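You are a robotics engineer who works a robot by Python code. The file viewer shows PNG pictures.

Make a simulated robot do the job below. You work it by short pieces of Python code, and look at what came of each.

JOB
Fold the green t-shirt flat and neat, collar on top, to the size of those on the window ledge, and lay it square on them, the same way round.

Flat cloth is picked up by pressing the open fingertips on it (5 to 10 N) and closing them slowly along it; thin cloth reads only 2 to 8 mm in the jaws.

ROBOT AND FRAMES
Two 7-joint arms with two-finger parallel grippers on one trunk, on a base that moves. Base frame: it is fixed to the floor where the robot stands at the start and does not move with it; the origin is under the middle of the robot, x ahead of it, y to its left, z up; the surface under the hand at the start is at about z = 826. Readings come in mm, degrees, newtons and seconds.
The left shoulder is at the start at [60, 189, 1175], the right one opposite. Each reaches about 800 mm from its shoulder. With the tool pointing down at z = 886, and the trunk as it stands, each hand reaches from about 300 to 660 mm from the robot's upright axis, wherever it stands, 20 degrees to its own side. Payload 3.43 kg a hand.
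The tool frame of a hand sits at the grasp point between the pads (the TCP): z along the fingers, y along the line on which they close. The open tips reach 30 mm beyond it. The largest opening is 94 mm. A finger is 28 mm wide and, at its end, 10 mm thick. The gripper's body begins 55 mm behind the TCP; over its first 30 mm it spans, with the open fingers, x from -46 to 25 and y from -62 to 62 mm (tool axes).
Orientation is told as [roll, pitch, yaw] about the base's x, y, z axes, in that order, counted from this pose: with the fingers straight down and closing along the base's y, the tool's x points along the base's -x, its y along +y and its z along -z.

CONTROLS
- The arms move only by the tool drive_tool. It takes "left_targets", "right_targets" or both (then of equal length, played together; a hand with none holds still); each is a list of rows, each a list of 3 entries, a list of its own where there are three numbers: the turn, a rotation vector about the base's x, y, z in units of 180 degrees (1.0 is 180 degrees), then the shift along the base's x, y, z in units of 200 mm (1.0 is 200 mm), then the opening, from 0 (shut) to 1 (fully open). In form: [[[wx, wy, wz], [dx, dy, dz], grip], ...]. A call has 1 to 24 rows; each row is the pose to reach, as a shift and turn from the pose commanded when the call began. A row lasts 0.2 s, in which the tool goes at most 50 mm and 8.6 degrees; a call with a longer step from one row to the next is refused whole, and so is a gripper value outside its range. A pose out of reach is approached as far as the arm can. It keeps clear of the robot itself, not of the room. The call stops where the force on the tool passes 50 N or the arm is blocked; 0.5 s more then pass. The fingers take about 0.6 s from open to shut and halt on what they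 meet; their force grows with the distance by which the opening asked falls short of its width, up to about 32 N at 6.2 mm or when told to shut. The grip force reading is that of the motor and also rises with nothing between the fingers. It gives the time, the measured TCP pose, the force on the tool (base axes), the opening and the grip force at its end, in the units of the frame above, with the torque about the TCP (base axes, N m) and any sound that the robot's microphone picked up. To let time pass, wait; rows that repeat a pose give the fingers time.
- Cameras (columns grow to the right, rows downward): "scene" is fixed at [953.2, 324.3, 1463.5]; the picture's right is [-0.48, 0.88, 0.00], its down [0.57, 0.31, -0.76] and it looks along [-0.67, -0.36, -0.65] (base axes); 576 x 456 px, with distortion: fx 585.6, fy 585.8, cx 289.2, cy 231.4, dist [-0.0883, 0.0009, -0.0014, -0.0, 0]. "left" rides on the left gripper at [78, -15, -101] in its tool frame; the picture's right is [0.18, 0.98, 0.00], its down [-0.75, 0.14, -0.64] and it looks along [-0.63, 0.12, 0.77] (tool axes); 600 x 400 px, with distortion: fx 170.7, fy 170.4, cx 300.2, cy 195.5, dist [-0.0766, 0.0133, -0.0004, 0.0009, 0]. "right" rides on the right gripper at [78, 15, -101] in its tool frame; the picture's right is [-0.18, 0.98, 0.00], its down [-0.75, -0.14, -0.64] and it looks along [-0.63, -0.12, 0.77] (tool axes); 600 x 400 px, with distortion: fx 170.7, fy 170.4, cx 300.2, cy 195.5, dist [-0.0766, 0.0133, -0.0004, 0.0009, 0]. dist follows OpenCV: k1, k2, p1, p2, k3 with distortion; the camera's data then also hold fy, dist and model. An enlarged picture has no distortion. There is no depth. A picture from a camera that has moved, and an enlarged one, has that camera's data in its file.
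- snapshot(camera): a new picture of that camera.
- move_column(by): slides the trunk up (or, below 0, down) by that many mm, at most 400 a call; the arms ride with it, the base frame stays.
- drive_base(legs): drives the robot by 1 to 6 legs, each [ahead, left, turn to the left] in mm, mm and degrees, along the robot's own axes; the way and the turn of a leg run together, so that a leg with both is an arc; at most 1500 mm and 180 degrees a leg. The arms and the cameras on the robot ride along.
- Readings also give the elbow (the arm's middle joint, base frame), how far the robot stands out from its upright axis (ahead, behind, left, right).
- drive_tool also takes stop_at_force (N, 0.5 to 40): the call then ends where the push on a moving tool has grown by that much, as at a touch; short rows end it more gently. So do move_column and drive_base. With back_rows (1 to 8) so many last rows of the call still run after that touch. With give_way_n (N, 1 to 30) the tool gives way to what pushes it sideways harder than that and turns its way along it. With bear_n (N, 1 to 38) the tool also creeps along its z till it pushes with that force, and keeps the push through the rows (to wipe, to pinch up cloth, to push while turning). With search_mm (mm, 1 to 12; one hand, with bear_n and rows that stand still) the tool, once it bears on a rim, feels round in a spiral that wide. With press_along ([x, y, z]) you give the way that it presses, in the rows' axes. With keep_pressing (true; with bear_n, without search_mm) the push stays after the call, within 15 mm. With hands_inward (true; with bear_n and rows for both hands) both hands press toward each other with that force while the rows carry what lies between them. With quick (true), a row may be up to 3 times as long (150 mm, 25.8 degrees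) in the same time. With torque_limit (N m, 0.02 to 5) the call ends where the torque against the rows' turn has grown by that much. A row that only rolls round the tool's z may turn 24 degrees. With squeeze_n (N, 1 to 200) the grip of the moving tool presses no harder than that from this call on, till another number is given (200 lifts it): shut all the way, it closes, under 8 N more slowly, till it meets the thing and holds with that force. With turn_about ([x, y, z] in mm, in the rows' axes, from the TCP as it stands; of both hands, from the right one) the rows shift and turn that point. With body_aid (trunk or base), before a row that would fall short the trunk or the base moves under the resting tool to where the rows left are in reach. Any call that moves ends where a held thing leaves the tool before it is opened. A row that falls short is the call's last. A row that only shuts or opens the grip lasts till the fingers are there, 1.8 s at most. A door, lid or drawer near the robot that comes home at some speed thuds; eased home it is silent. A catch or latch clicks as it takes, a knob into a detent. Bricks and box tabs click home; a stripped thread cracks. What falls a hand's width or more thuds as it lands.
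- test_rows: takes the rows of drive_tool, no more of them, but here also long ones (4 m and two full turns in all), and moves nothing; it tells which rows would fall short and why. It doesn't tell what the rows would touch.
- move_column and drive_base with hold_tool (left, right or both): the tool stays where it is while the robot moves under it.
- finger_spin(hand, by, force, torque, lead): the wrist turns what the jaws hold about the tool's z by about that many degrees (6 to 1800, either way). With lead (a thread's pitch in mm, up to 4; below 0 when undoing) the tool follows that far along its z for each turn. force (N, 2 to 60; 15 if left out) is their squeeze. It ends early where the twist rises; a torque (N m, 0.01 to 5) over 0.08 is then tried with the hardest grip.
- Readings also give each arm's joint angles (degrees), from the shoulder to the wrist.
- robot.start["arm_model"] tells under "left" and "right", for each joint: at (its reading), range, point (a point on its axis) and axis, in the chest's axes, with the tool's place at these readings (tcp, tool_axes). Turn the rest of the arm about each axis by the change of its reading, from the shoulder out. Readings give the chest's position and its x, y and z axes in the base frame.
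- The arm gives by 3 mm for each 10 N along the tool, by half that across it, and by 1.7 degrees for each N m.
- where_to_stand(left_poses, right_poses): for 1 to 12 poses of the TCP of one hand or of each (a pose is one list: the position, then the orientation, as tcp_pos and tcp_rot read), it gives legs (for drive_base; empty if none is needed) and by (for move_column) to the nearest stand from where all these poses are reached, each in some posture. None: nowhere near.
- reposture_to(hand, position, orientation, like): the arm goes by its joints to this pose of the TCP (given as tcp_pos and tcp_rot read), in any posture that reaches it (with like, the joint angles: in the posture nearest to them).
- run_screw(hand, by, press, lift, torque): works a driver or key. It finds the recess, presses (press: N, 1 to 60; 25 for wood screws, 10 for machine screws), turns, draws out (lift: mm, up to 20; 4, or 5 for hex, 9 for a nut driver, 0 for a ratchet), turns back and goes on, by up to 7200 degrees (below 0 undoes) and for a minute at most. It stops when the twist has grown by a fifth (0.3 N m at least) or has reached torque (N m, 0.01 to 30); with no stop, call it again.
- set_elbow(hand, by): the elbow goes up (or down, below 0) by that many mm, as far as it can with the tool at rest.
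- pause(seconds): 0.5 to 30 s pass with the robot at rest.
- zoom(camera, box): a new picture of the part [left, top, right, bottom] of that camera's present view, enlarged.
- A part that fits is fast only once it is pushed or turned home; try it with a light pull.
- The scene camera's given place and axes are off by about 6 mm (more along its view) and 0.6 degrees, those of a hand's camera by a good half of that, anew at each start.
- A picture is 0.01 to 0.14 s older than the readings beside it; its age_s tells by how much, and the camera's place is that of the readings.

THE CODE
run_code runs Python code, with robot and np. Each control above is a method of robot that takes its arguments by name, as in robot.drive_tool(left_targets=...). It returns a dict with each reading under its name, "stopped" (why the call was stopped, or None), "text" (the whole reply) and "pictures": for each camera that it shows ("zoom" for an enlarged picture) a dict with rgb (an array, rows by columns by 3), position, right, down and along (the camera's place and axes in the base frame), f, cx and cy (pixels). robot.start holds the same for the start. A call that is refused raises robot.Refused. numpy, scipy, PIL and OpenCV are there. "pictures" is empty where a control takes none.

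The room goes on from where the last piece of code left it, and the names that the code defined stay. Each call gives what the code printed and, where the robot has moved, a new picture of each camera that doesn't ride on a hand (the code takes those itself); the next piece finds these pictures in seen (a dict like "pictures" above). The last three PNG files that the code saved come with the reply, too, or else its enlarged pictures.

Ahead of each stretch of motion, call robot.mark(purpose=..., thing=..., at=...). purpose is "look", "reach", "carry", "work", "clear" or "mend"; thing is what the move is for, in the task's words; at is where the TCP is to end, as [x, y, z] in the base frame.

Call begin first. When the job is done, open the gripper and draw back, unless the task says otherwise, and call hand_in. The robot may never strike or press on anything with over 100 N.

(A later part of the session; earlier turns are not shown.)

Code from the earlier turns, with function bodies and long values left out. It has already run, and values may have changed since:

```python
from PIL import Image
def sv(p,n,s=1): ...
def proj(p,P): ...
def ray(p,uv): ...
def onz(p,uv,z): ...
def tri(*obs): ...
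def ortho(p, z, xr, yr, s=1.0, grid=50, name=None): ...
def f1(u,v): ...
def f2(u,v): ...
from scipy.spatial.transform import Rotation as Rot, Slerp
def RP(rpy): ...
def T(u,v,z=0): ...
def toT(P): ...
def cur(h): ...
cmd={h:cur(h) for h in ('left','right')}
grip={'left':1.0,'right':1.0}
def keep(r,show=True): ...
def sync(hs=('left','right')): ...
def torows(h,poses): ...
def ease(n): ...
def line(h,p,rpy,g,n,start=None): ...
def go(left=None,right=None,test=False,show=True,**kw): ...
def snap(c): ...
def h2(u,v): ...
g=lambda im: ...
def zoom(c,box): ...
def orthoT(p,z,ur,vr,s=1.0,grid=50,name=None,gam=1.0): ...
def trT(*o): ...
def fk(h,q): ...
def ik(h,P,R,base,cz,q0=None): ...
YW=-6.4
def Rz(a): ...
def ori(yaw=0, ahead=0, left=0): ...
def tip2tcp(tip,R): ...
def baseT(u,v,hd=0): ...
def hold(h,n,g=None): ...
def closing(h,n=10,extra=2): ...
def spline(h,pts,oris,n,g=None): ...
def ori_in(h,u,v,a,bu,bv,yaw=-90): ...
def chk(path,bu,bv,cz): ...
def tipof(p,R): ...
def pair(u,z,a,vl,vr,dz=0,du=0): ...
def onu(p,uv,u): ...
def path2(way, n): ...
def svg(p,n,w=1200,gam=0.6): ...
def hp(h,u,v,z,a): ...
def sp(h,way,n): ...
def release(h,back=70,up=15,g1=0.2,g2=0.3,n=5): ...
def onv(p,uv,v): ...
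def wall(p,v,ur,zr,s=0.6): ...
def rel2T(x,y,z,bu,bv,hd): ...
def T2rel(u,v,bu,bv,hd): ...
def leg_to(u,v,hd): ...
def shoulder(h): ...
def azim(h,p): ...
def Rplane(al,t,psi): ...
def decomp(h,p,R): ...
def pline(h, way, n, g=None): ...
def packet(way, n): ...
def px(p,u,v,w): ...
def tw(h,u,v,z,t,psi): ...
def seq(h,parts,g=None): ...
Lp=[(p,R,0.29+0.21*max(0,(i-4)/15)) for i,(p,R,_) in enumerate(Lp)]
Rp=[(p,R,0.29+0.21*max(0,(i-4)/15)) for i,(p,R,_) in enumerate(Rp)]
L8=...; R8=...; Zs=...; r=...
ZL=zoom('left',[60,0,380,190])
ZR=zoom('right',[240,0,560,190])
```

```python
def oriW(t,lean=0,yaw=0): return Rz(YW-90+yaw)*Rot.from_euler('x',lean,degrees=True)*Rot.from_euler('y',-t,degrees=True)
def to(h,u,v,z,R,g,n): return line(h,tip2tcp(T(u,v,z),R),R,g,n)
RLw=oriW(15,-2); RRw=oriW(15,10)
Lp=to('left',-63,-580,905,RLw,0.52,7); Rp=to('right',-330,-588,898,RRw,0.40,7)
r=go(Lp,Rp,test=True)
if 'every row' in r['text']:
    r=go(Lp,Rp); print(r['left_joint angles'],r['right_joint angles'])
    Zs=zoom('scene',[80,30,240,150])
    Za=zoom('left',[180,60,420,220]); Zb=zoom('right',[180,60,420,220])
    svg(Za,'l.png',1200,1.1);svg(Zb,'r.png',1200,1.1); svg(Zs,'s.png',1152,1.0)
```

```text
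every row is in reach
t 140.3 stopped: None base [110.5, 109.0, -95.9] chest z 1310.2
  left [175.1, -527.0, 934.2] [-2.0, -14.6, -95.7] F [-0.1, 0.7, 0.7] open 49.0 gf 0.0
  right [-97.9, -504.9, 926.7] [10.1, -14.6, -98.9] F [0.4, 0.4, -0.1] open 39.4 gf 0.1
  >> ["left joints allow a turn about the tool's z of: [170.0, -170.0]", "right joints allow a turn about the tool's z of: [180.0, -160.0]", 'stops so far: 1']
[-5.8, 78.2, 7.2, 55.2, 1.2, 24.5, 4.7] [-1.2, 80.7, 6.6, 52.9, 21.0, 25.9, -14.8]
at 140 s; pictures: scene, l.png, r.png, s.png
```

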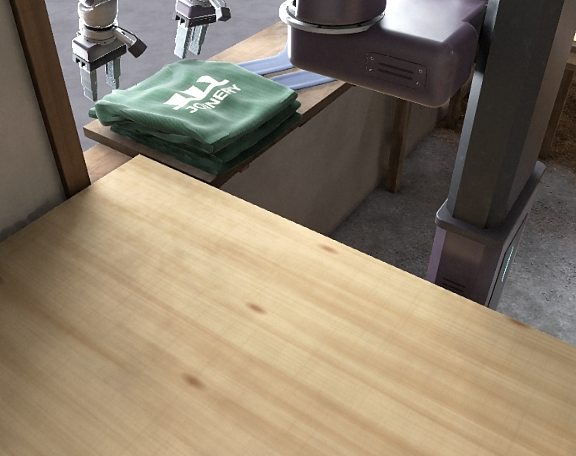

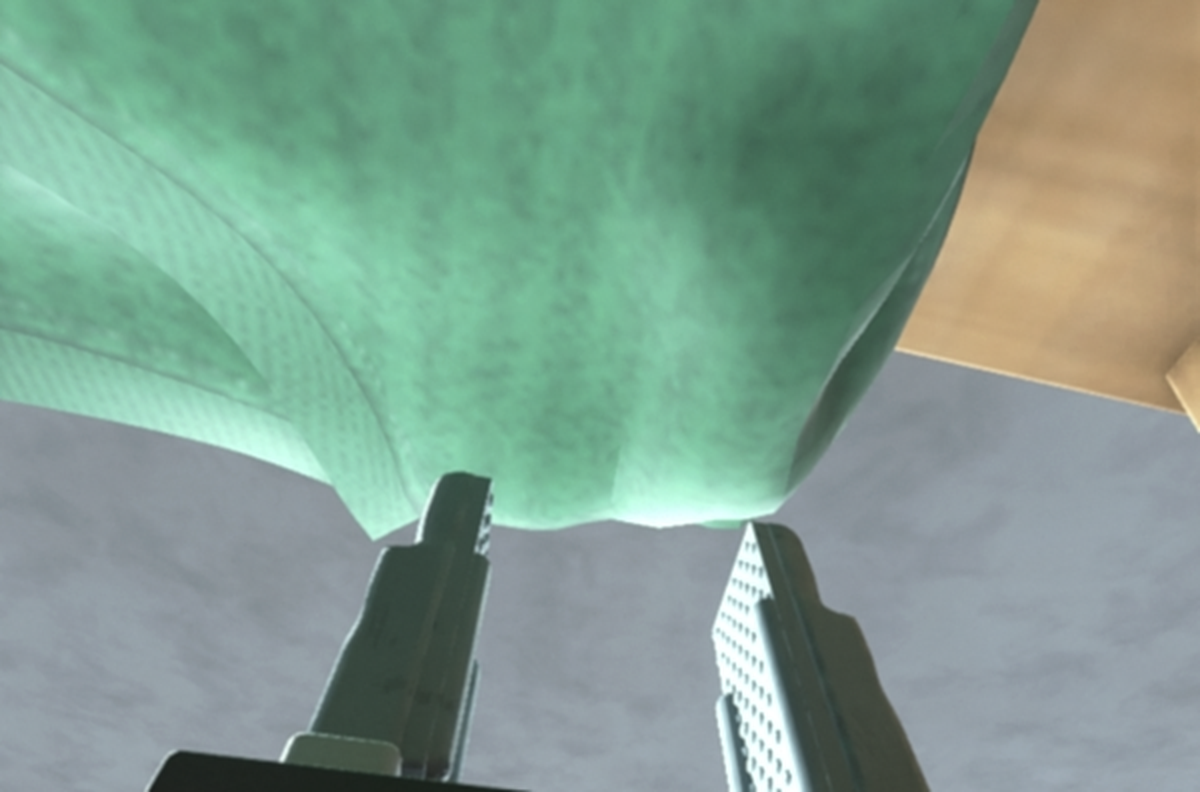

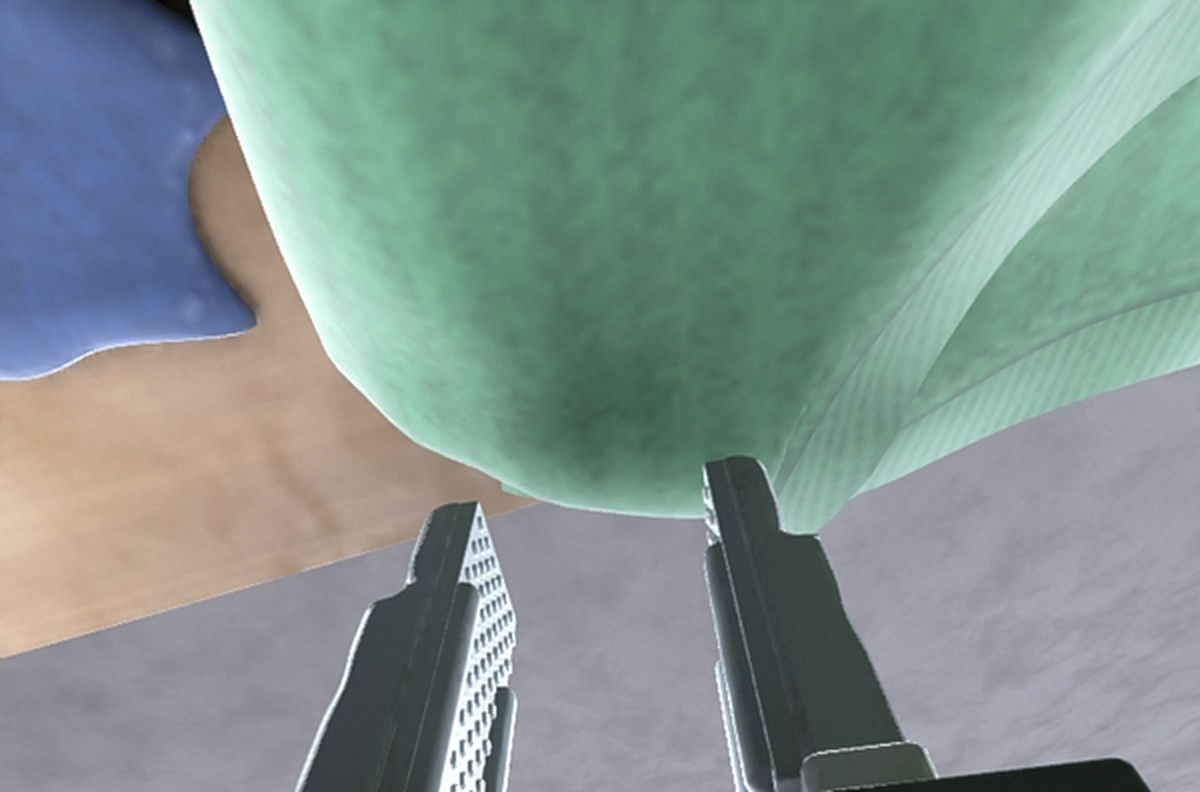

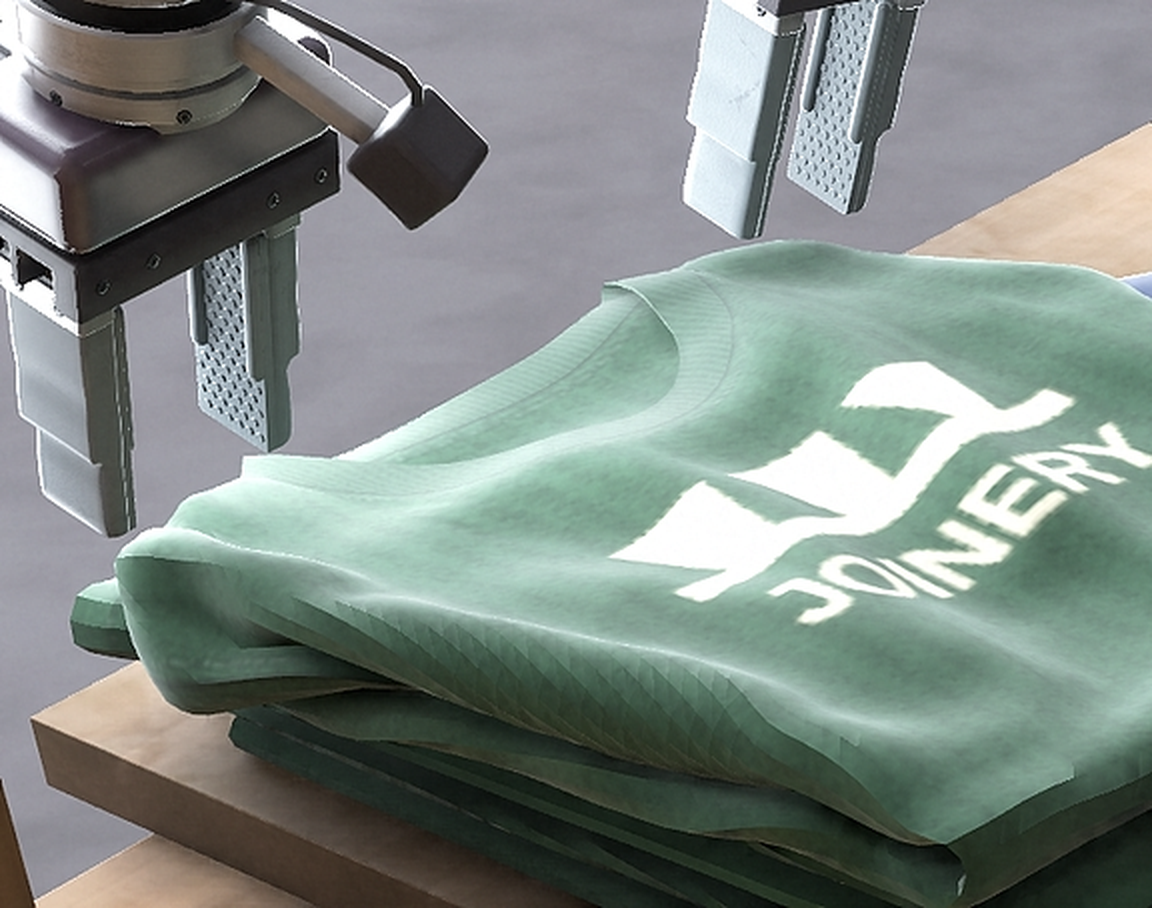

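```python
S_=lambda u,v:(Zs,px(Zs,u,v,1152)); A_=lambda u,v:(Za,px(Za,u,v,1200)); B_=lambda u,v:(Zb,px(Zb,u,v,1200))
print('L inner finger near corner',trT(A_(493,478),S_(268,452)))
print('L outer finger near corner',trT(A_(749,521),S_(135,530)))
print('L collar tip',trT(A_(372,540),S_(244,457)))
print('L notch',trT(A_(612,520),S_(165,527)))
print('L tube corner',trT(A_(778,510),S_(119,555)))
print('L bump',trT(A_(530,529),S_(190,497)))
print('peep',trT(A_(720,528),S_(85,590)))
print('R outer finger near corner',trT(B_(478,502),S_(848,213)))
print('R inner finger near corner',trT(B_(704,463),S_(765,232)))
print('R collar tip',trT(B_(815,540),S_(604,283)))
for z in (860,870,880): print(z,[toT(onz(*B_(*p),z))[:2] for p in [(700,518),(600,513),(520,492),(415,440),(328,352),(240,140)]])
print('scene silhouette R',[onu(*S_(*p),u) for p,u in [((700,258),-305),((745,243),-320),((790,240),-335)]])
```

```text
L inner finger near corner (array([ -84.4, -568.6,  905.9]), array([1.9, 1.9]))
L outer finger near corner (array([ -36.1, -572.5,  899.9]), array([2.1, 2.1]))
L collar tip (array([-116.4, -623.5,  875.1]), array([1.9, 1.9]))
L notch (array([ -60.2, -592.3,  884.8]), array([1.7, 1.7]))
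L tube corner (array([ -29.7, -573.3,  894.3]), array([2.3, 2.3]))
L bump (array([ -77.4, -600.6,  884.5]), array([2.2, 2.2]))
peep (array([ -33.3, -599.3,  873.5]), array([2.2, 2.2]))
R outer finger near corner (array([-351.5, -585.1,  879.7]), array([1.4, 1.4]))
R inner finger near corner (array([-307.1, -581.6,  890.3]), array([0.5, 0.5]))
R collar tip (array([-276.6, -630.3,  872.2]), array([0.9, 0.9]))
860 [array([-302.6, -624.8]), array([-327.5, -613.5]), array([-344.5, -600.2]), array([-362.1, -578.9]), array([-370.2, -555.5]), array([-367.3, -520.3])]
870 [array([-304.8, -614.9]), array([-328. , -604.3]), array([-343.9, -592. ]), array([-360.2, -572.2]), array([-367.7, -550.3]), array([-365. , -517.5])]
880 [array([-307., -605.]), array([-328.4, -595.2]), array([-343.2, -583.7]), array([-358.3, -565.4]), array([-365.3, -545.1]), array([-362.8, -514.8])]
scene silhouette R [array([-305. , -612.2,  874.5]), array([-320. , -605.4,  876.1]), array([-335. , -599.1,  873.3])]
at 140 s; pictures: none, as the robot has not moved
```

```python
Lp=to('left',-62,-574,876,RLw,0.52,4); Rp=to('right',-333,-577,880,RRw,0.35,4)
r=go(Lp,Rp)
Zs=zoom('scene',[80,30,240,150])
Za=zoom('left',[200,80,400,213]); Zb=zoom('right',[200,80,400,213])
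svg(Za,'l.png',1100,1.1);svg(Zb,'r.png',1100,1.1); svg(Zs,'s.png',1152,1.0)
```

```text
t 142.0 stopped: None base [110.5, 109.0, -95.9] chest z 1310.1
  left [176.1, -522.2, 904.7] [-2.0, -14.7, -95.7] F [0.4, 0.3, 1.4] open 49.0 gf 0.0
  right [-99.9, -494.1, 908.3] [10.2, -14.5, -98.9] F [0.1, -0.2, 1.3] open 32.5 gf 0.1
  >> ["left joints allow a turn about the tool's z of: [170.0, -170.0]", "right joints allow a turn about the tool's z of: [190.0, -160.0]", 'stops so far: 1']
at 142 s; pictures: scene, l.png, r.png, s.png
```

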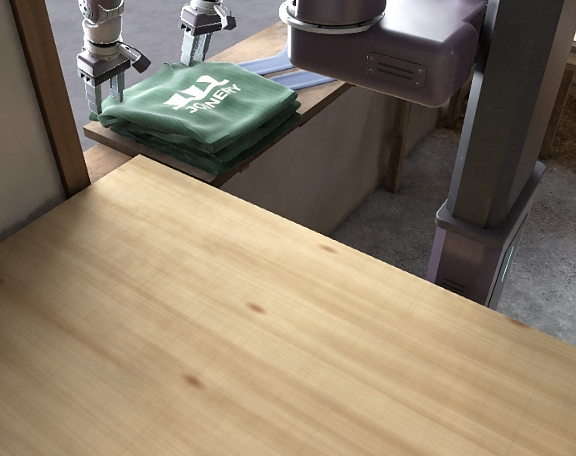

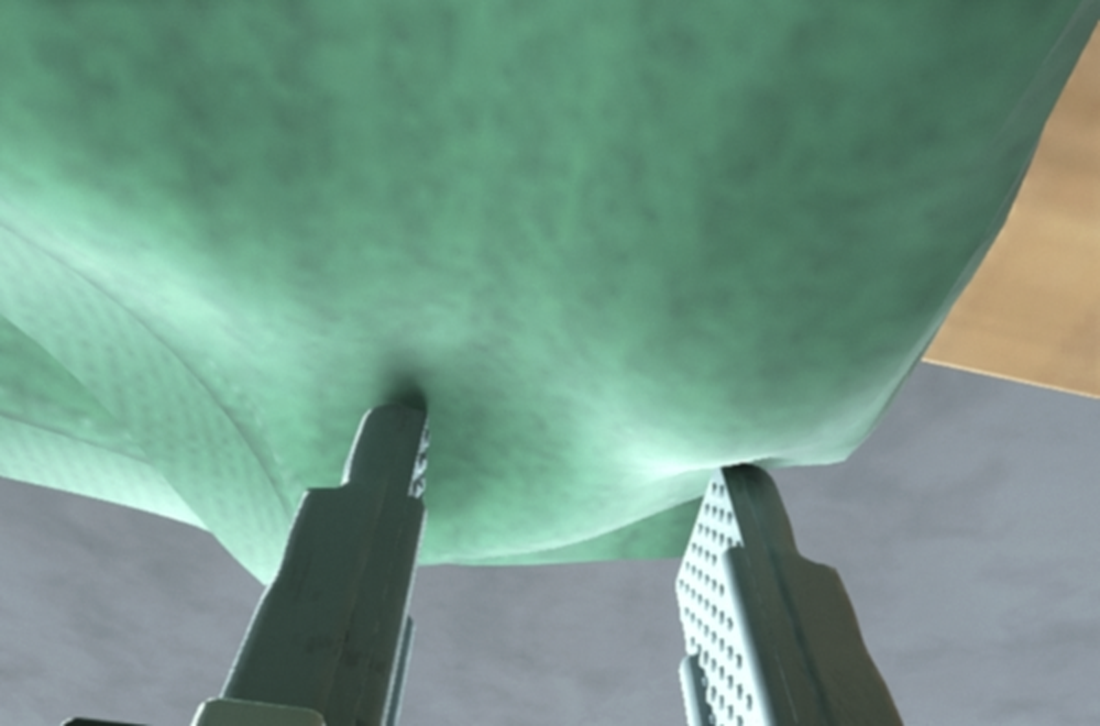

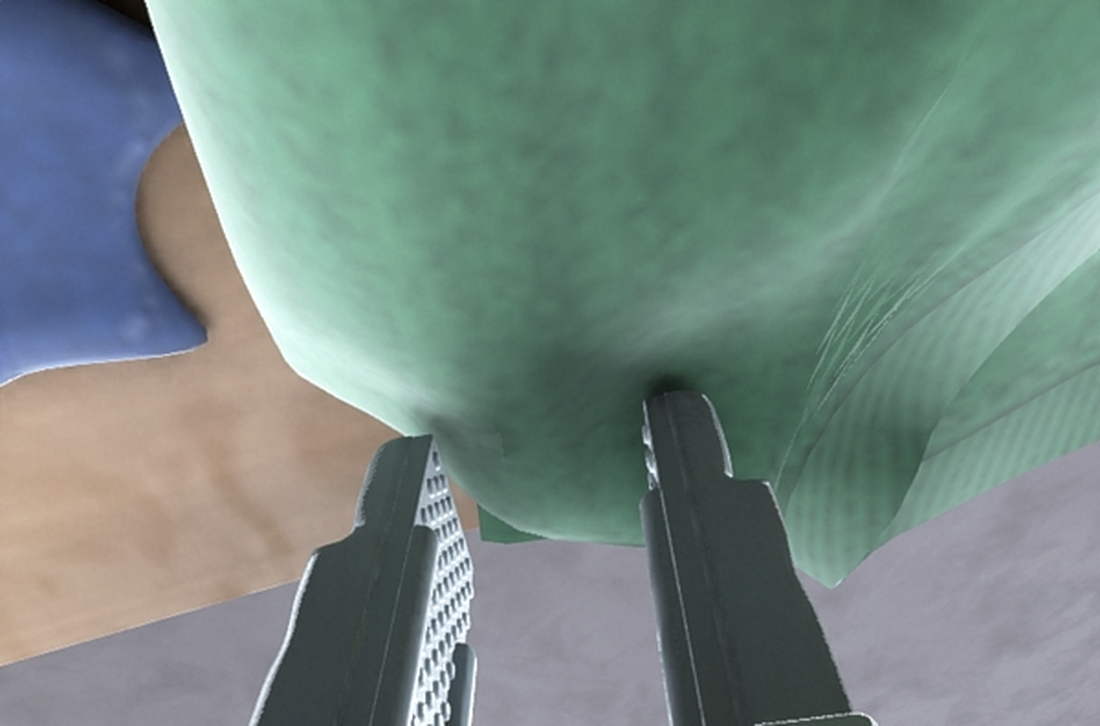

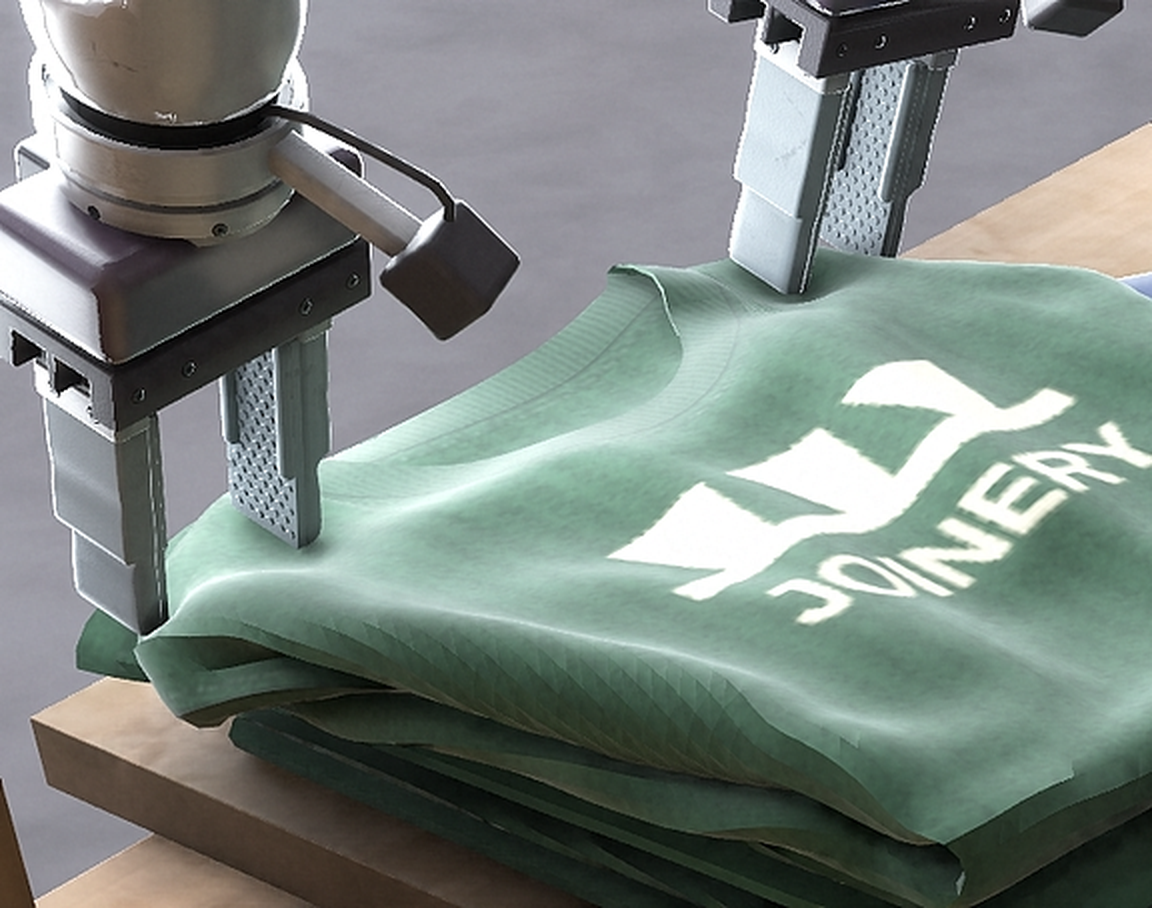

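```python
r=go(closing('left',6,0),closing('right',6,0))
Zs=zoom('scene',[80,30,240,150])
Za=zoom('left',[200,80,400,213]); Zb=zoom('right',[200,80,400,213])
svg(Za,'l.png',1100,1.1);svg(Zb,'r.png',1100,1.1); svg(Zs,'s.png',1152,1.0)
```

```text
t 150.7 stopped: None base [110.5, 109.0, -95.9] chest z 1310.2
  left [176.2, -521.2, 905.3] [-2.2, -15.1, -95.6] F [-1.1, 0.3, 2.1] open 8.8 gf 4.2
  right [-99.8, -494.1, 909.4] [10.6, -14.6, -99.0] F [1.7, 0.8, 3.4] open 3.1 gf 32.1
  >> ["left joints allow a turn about the tool's z of: [170.0, -170.0]", "right joints allow a turn about the tool's z of: [190.0, -160.0]", 'stops so far: 1']
at 151 s; pictures: scene, l.png, r.png, s.png
```

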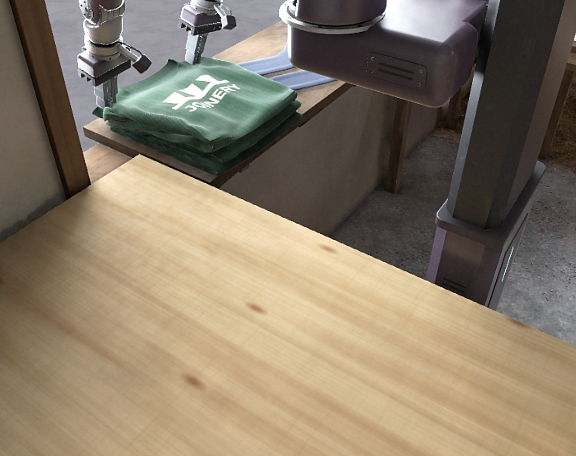

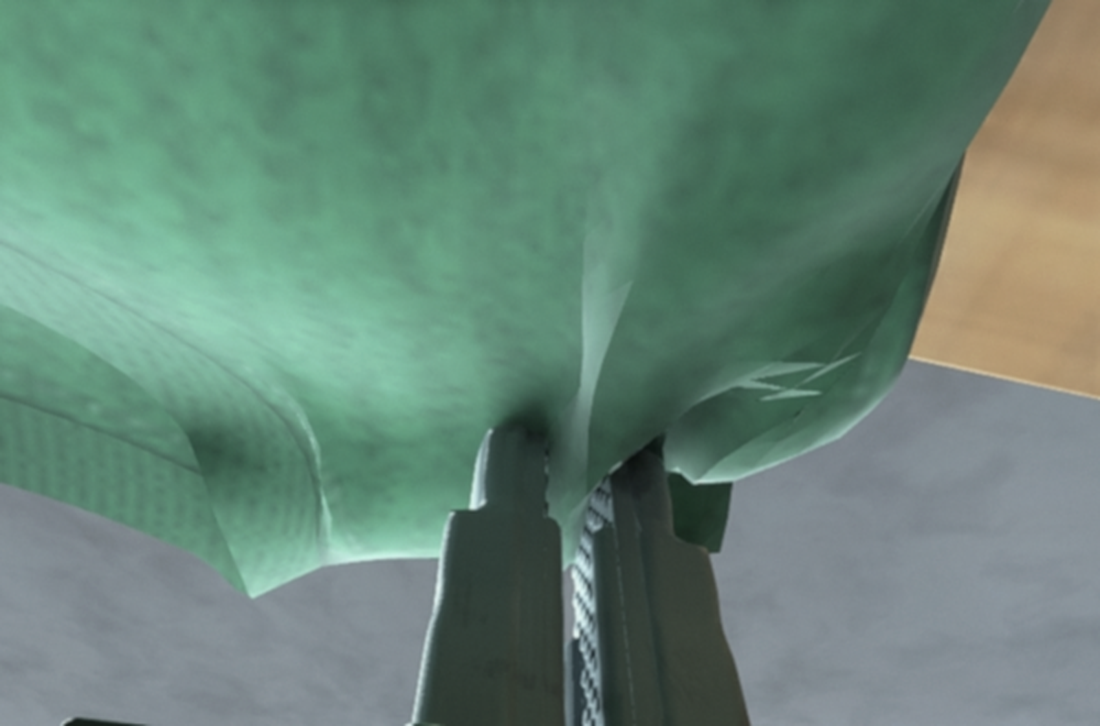

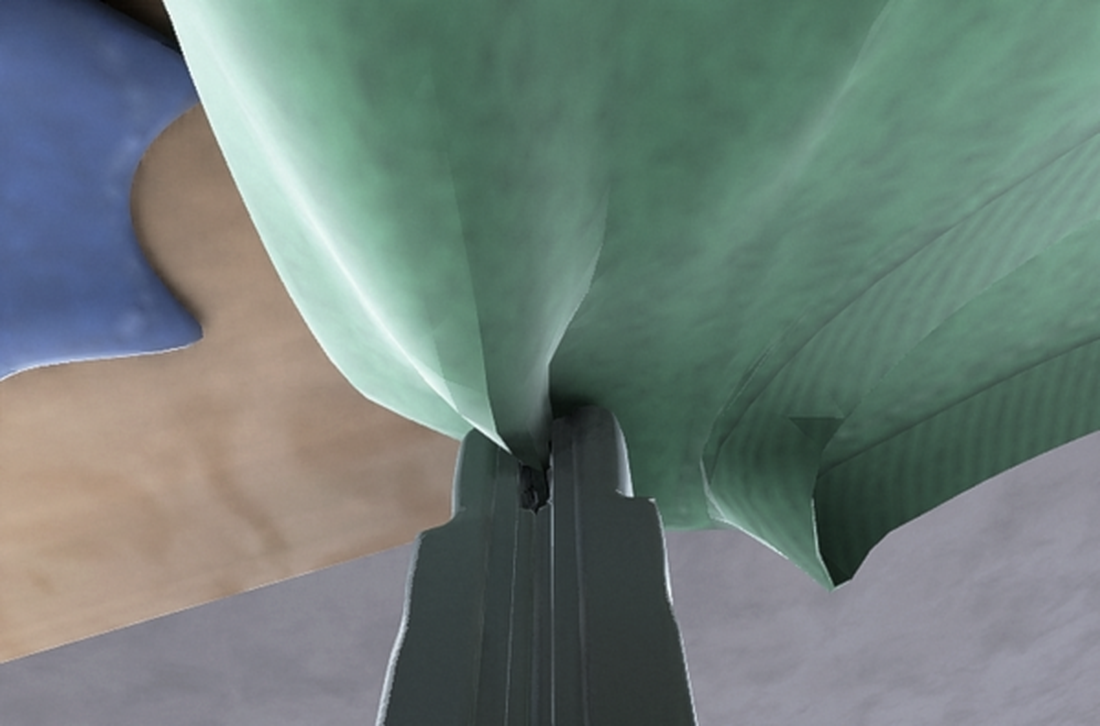

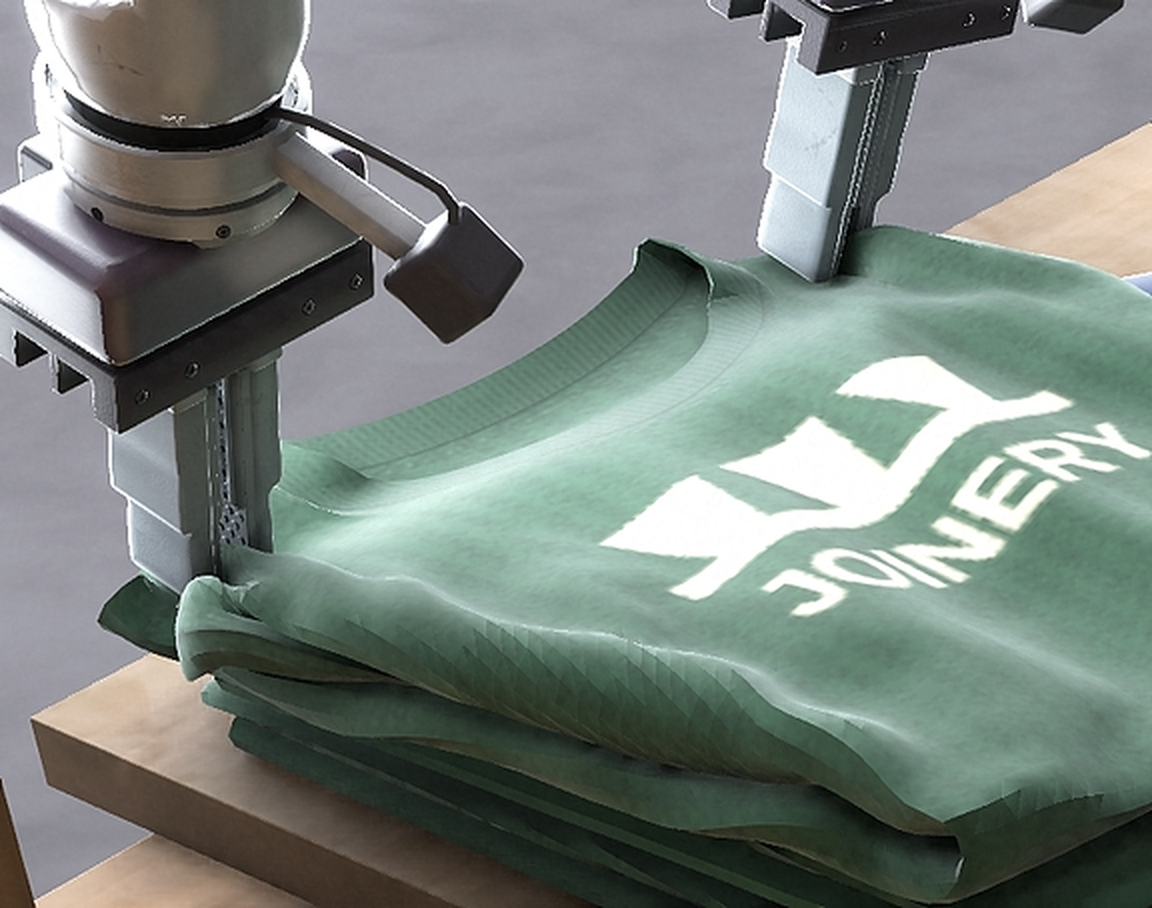

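```python
RLw=oriW(25,-2); RRw=oriW(25,5)
Lp=to('left',-78,-545,945,RLw,0,6); Rp=to('right',-320,-548,950,RRw,0,6)
robot.mark(purpose='mend',thing='green t-shirt shoulders',at=[float(x) for x in Lp[-1][0]])
r=go(Lp,Rp)
Zs=zoom('scene',[70,0,270,170])
Za=snap('left'); Zb=snap('right')
svg(Za,'l.png',1200,1.0);svg(Zb,'r.png',1200,1.0); svg(Zs,'s.png',1152,0.8)
```

```text
t 152.6 stopped: None base [110.5, 109.0, -95.9] chest z 1310.1
  left [164.1, -486.3, 972.9] [-2.2, -24.8, -95.3] F [-0.4, 0.7, 0.5] open 5.4 gf 28.6
  right [-80.2, -461.7, 977.2] [5.5, -24.9, -98.7] F [0.4, 0.5, 0.0] open 3.1 gf 32.1
  >> ["left joints allow a turn about the tool's z of: [330.0, -150.0]", "right joints allow a turn about the tool's z of: [310.0, -170.0]", 'stops so far: 1']
at 153 s; pictures: scene, l.png, r.png, s.png
```

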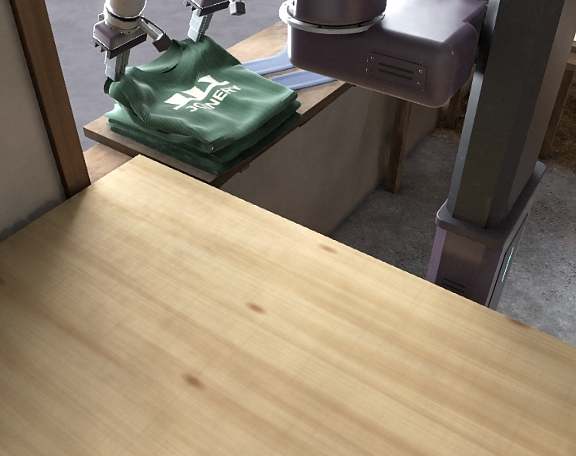

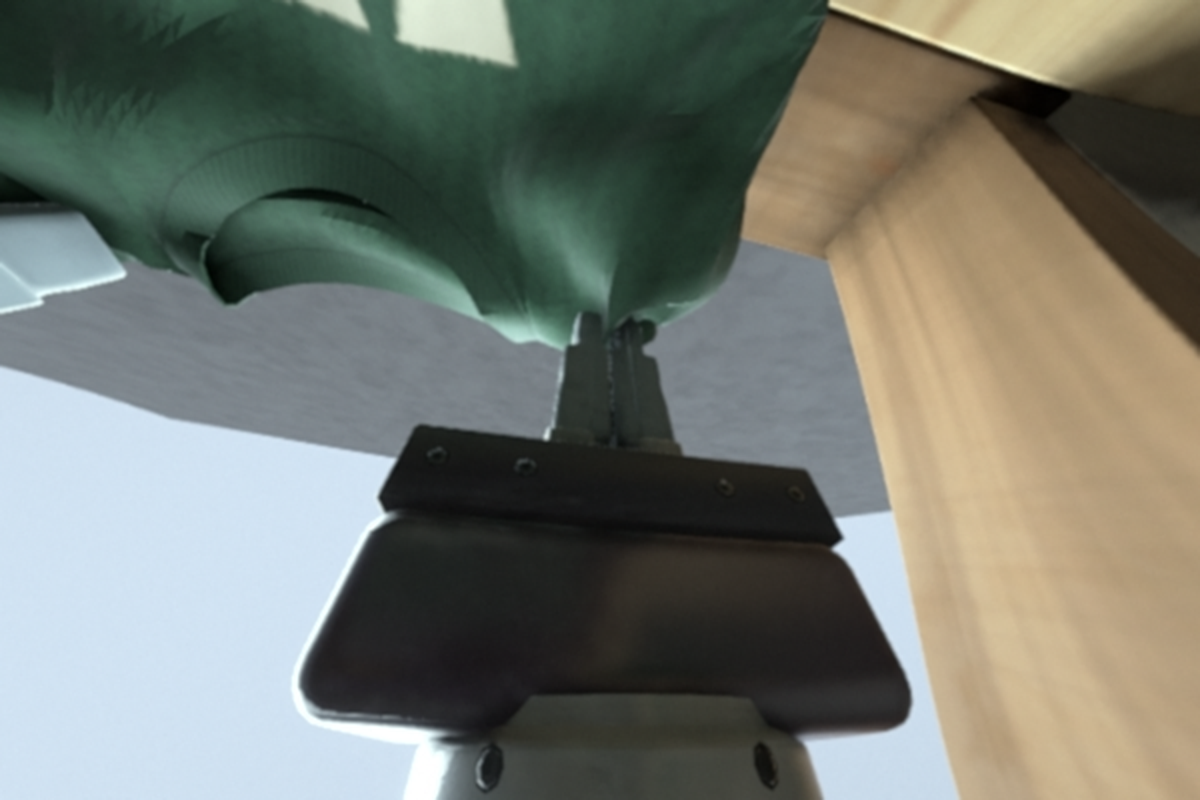

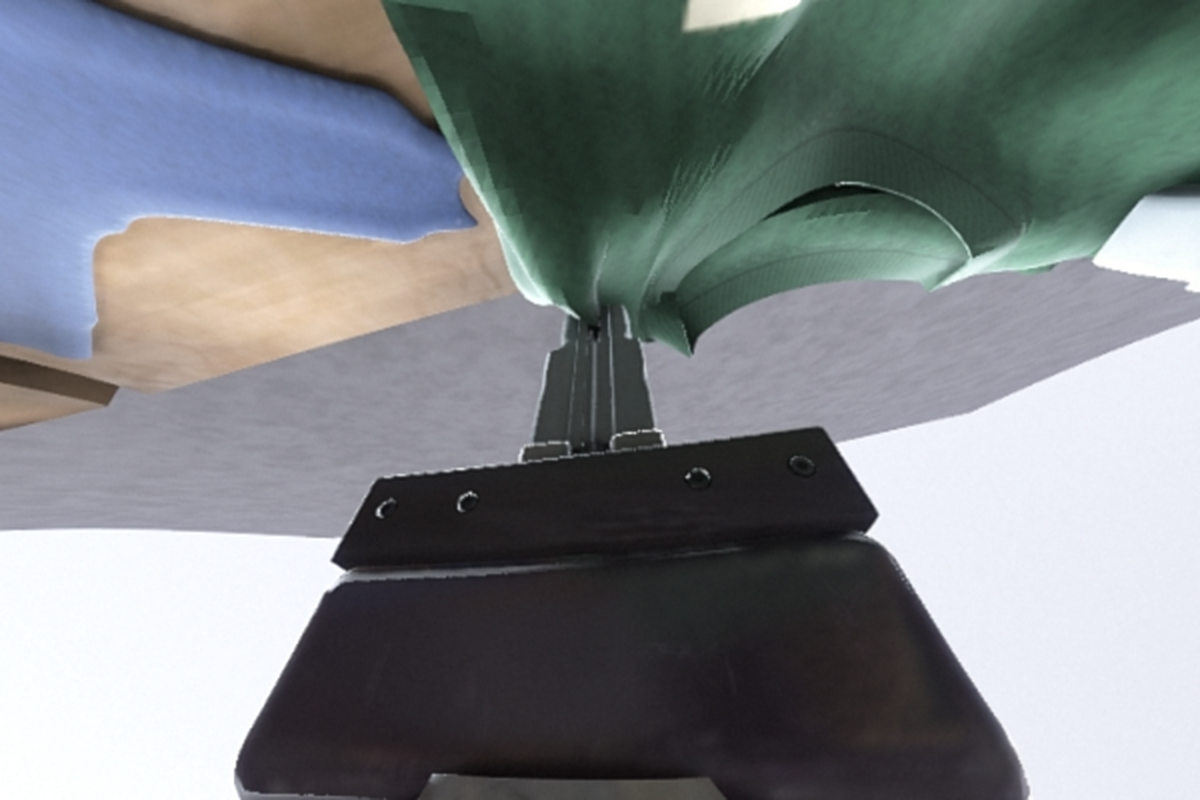

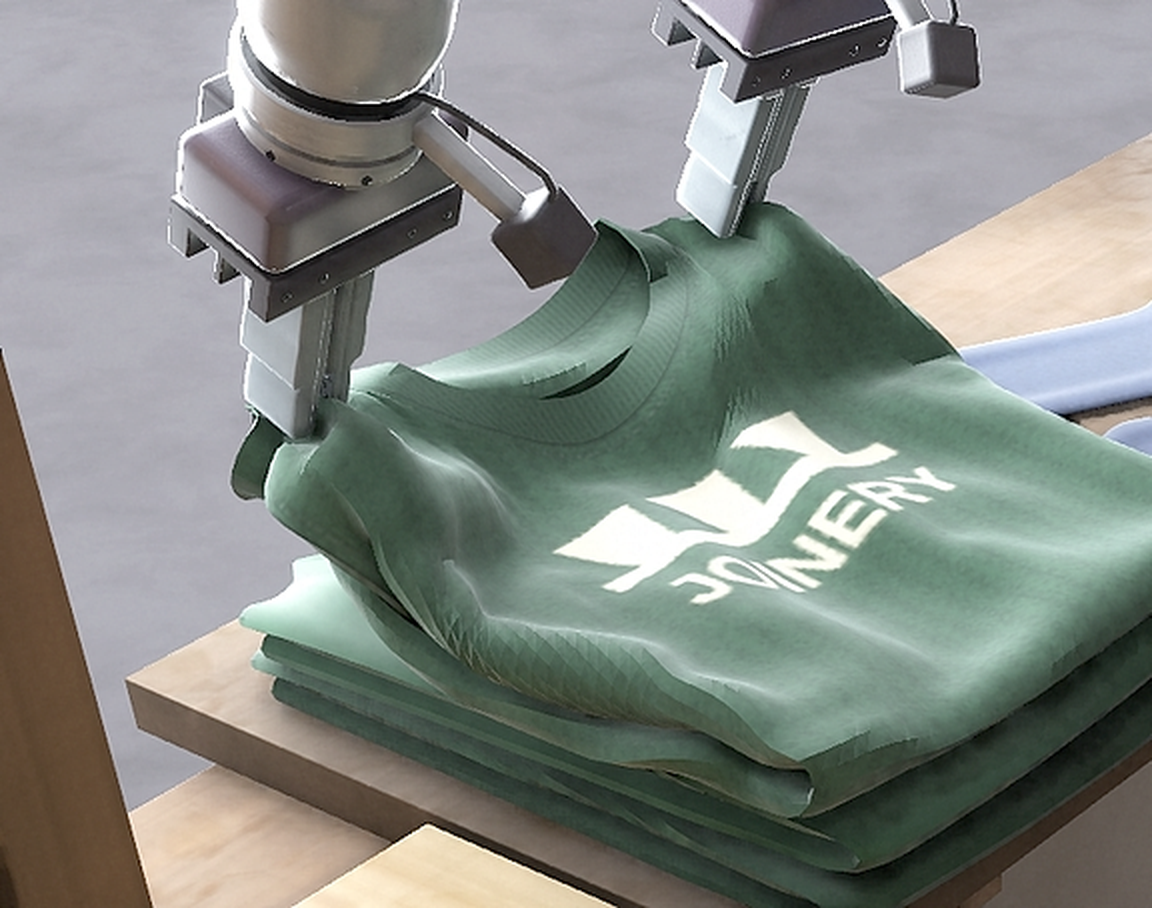

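```python
RLw=oriW(15,-2)
Lp=to('left',-68,-574,880,RLw,0,6)
r=go(left=Lp,show=False)
p,R=cmd['left']
Lp=[(p,R,0.22)]+line('left',tip2tcp(T(-64,-562,912),RLw),RLw,0.42,3,start=(p,R,0.22))
r=go(left=Lp)
Zs=zoom('scene',[70,0,270,170])
Za=zoom('left',[160,40,440,227])
svg(Za,'l.png',1200,1.0); svg(Zs,'s.png',1152,0.8)
Zb=zoom('right',[330,60,570,220]); svg(Zb,'r.png',1200,0.9)
```

```text
t 156.7 stopped: None base [110.5, 109.0, -95.9] chest z 1311.4
  left [175.8, -509.0, 940.4] [-2.2, -15.0, -95.7] F [0.0, 0.4, 0.7] open 39.4 gf 0.1
  right [-80.3, -462.3, 976.6] [5.5, -24.9, -98.8] F [0.1, 0.1, 0.1] open 3.1 gf 31.9
  >> ["left joints allow a turn about the tool's z of: [170.0, -170.0]", 'stops so far: 1']
at 158 s; pictures: scene, l.png, s.png, r.png
```

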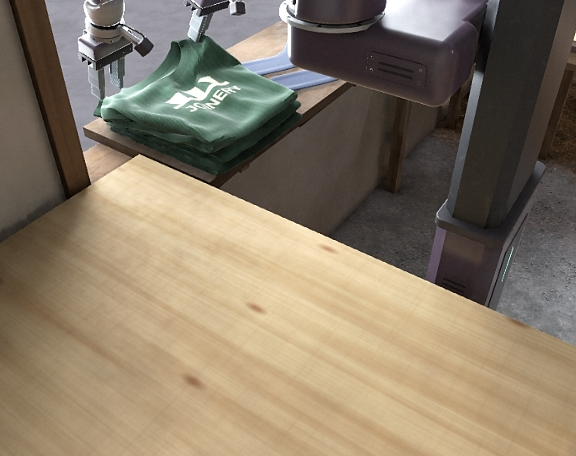

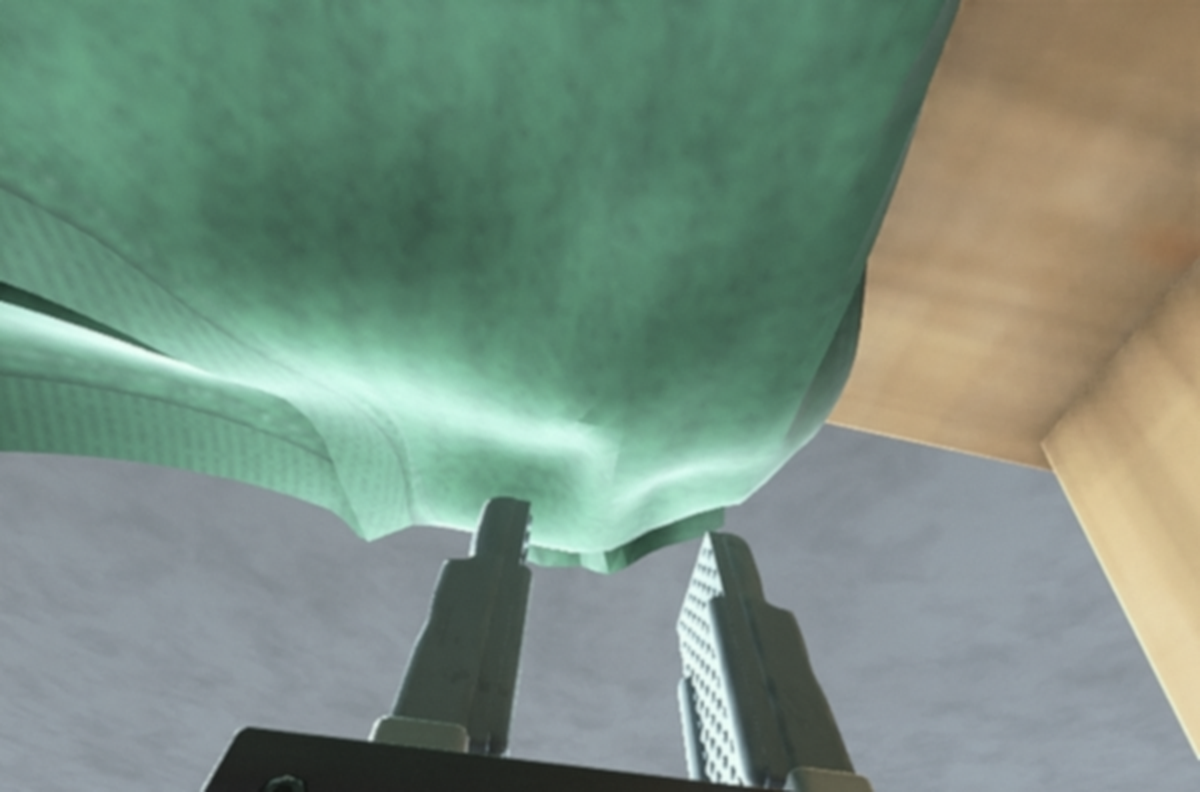

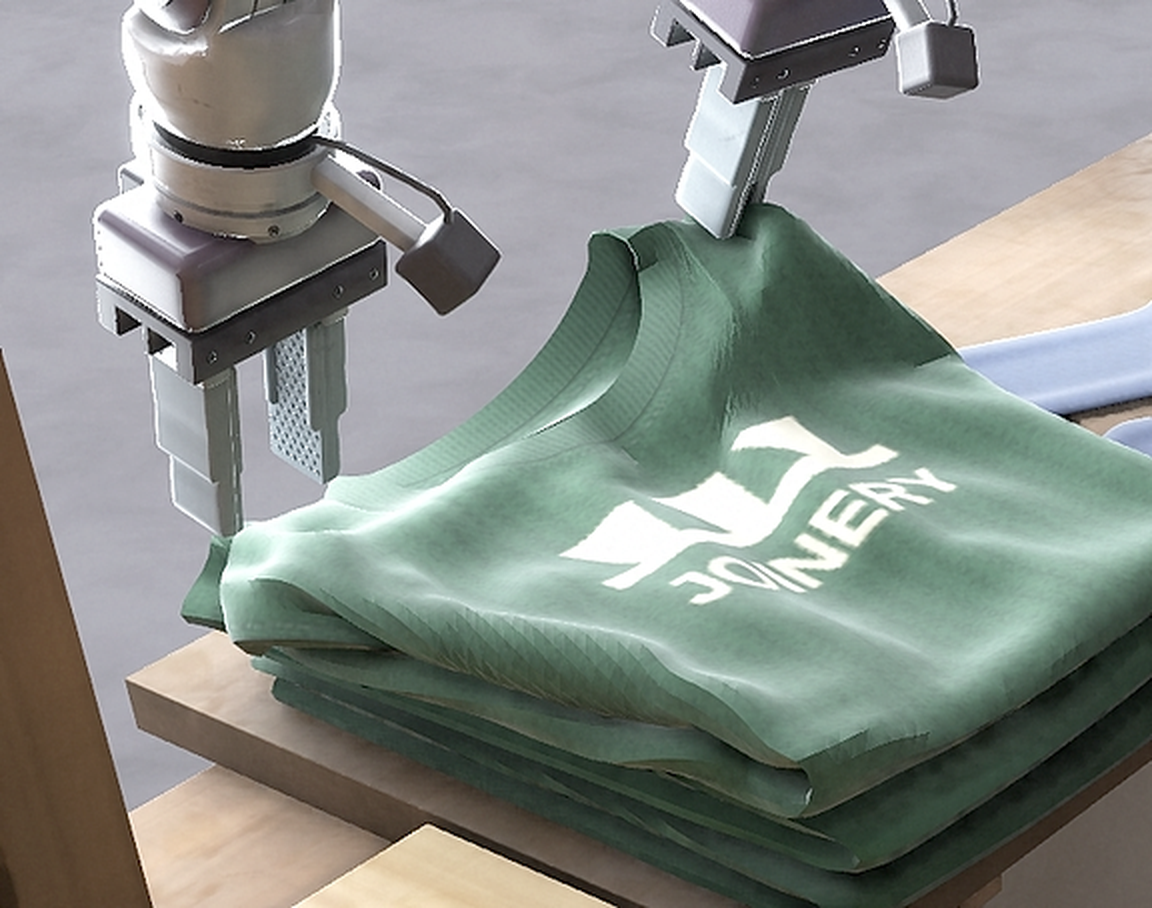

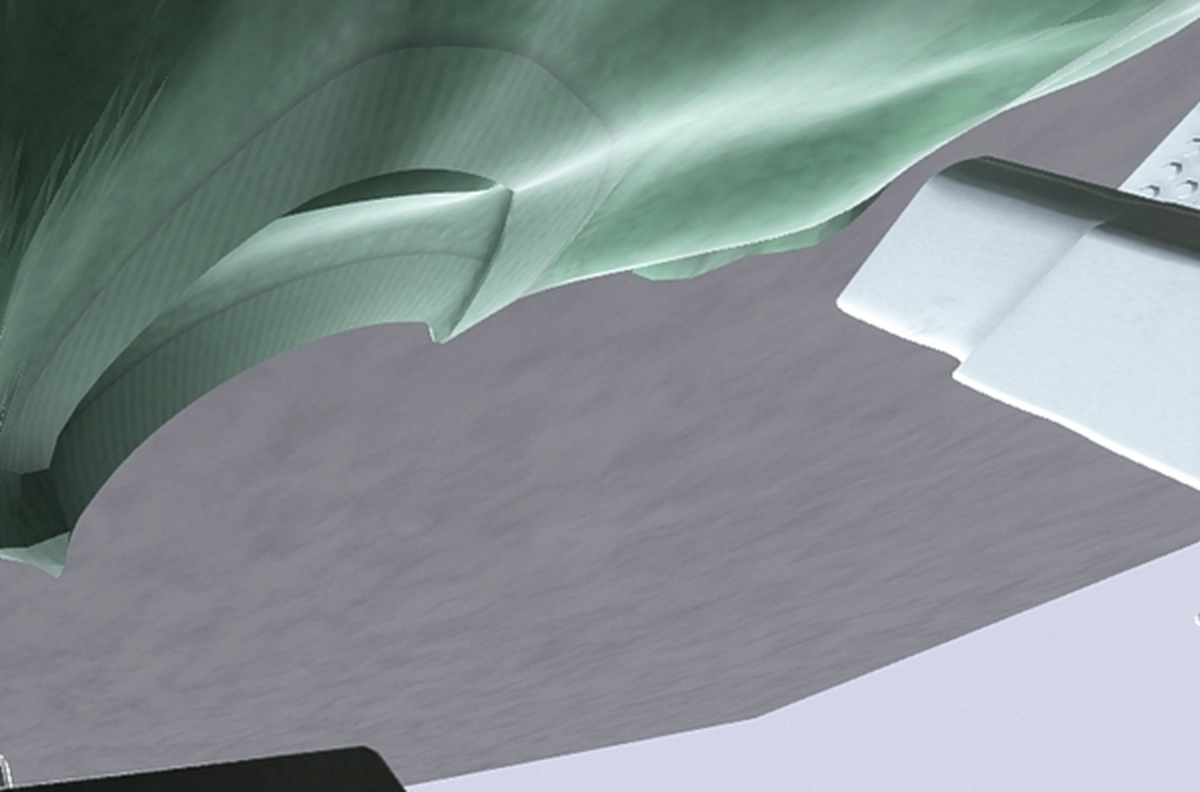

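```python
Zs2=zoom('scene',[85,70,181,146]); svg(Zs2,'s.png',1152,0.8)
print('collar tip',trT(A_(368,541),S_(333,478)),trT(A_(368,541),B_(440,343)))
print('neck junction',trT(A_(412,525),B_(533,293)))
for z in (875,885,895): print(z,[np.round(toT(onz(*A_(*p),z))[:2]) for p in [(412,525),(590,553),(670,520),(740,503),(790,450),(825,425),(858,340),(866,260),(910,140),(608,573),(724,520),(590,430)]])
orthoT(Za,884,(-160,0),(-640,-460),6,10,'a.png',1.2)
```

```text
collar tip (array([-132.4, -610.6,  876.3]), array([1.5, 1.5])) (array([-136.4, -620.4,  870.9]), array([4., 4.]))
neck junction (array([-120.2, -604.5,  875. ]), array([3.4, 3.4]))
875 [array([-119., -600.]), array([ -65., -597.]), array([ -45., -578.]), array([ -29., -568.]), array([ -22., -548.]), array([ -17., -540.]), array([ -20., -519.]), array([ -26., -504.]), array([ -28., -485.]), array([ -59., -604.]), array([ -31., -574.]), array([ -72., -555.])]
885 [array([-116., -589.]), array([ -66., -587.]), array([ -48., -570.]), array([ -32., -560.]), array([ -26., -542.]), array([ -21., -534.]), array([ -24., -515.]), array([ -29., -501.]), array([ -31., -483.]), array([ -60., -594.]), array([ -34., -566.]), array([ -73., -548.])]
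895 [array([-113., -579.]), array([ -67., -577.]), array([ -50., -561.]), array([ -35., -552.]), array([ -30., -535.]), array([ -25., -528.]), array([ -28., -510.]), array([ -33., -497.]), array([ -35., -481.]), array([ -61., -583.]), array([ -37., -558.]), array([ -73., -541.])]
at 158 s; pictures: s.png, a.png
```

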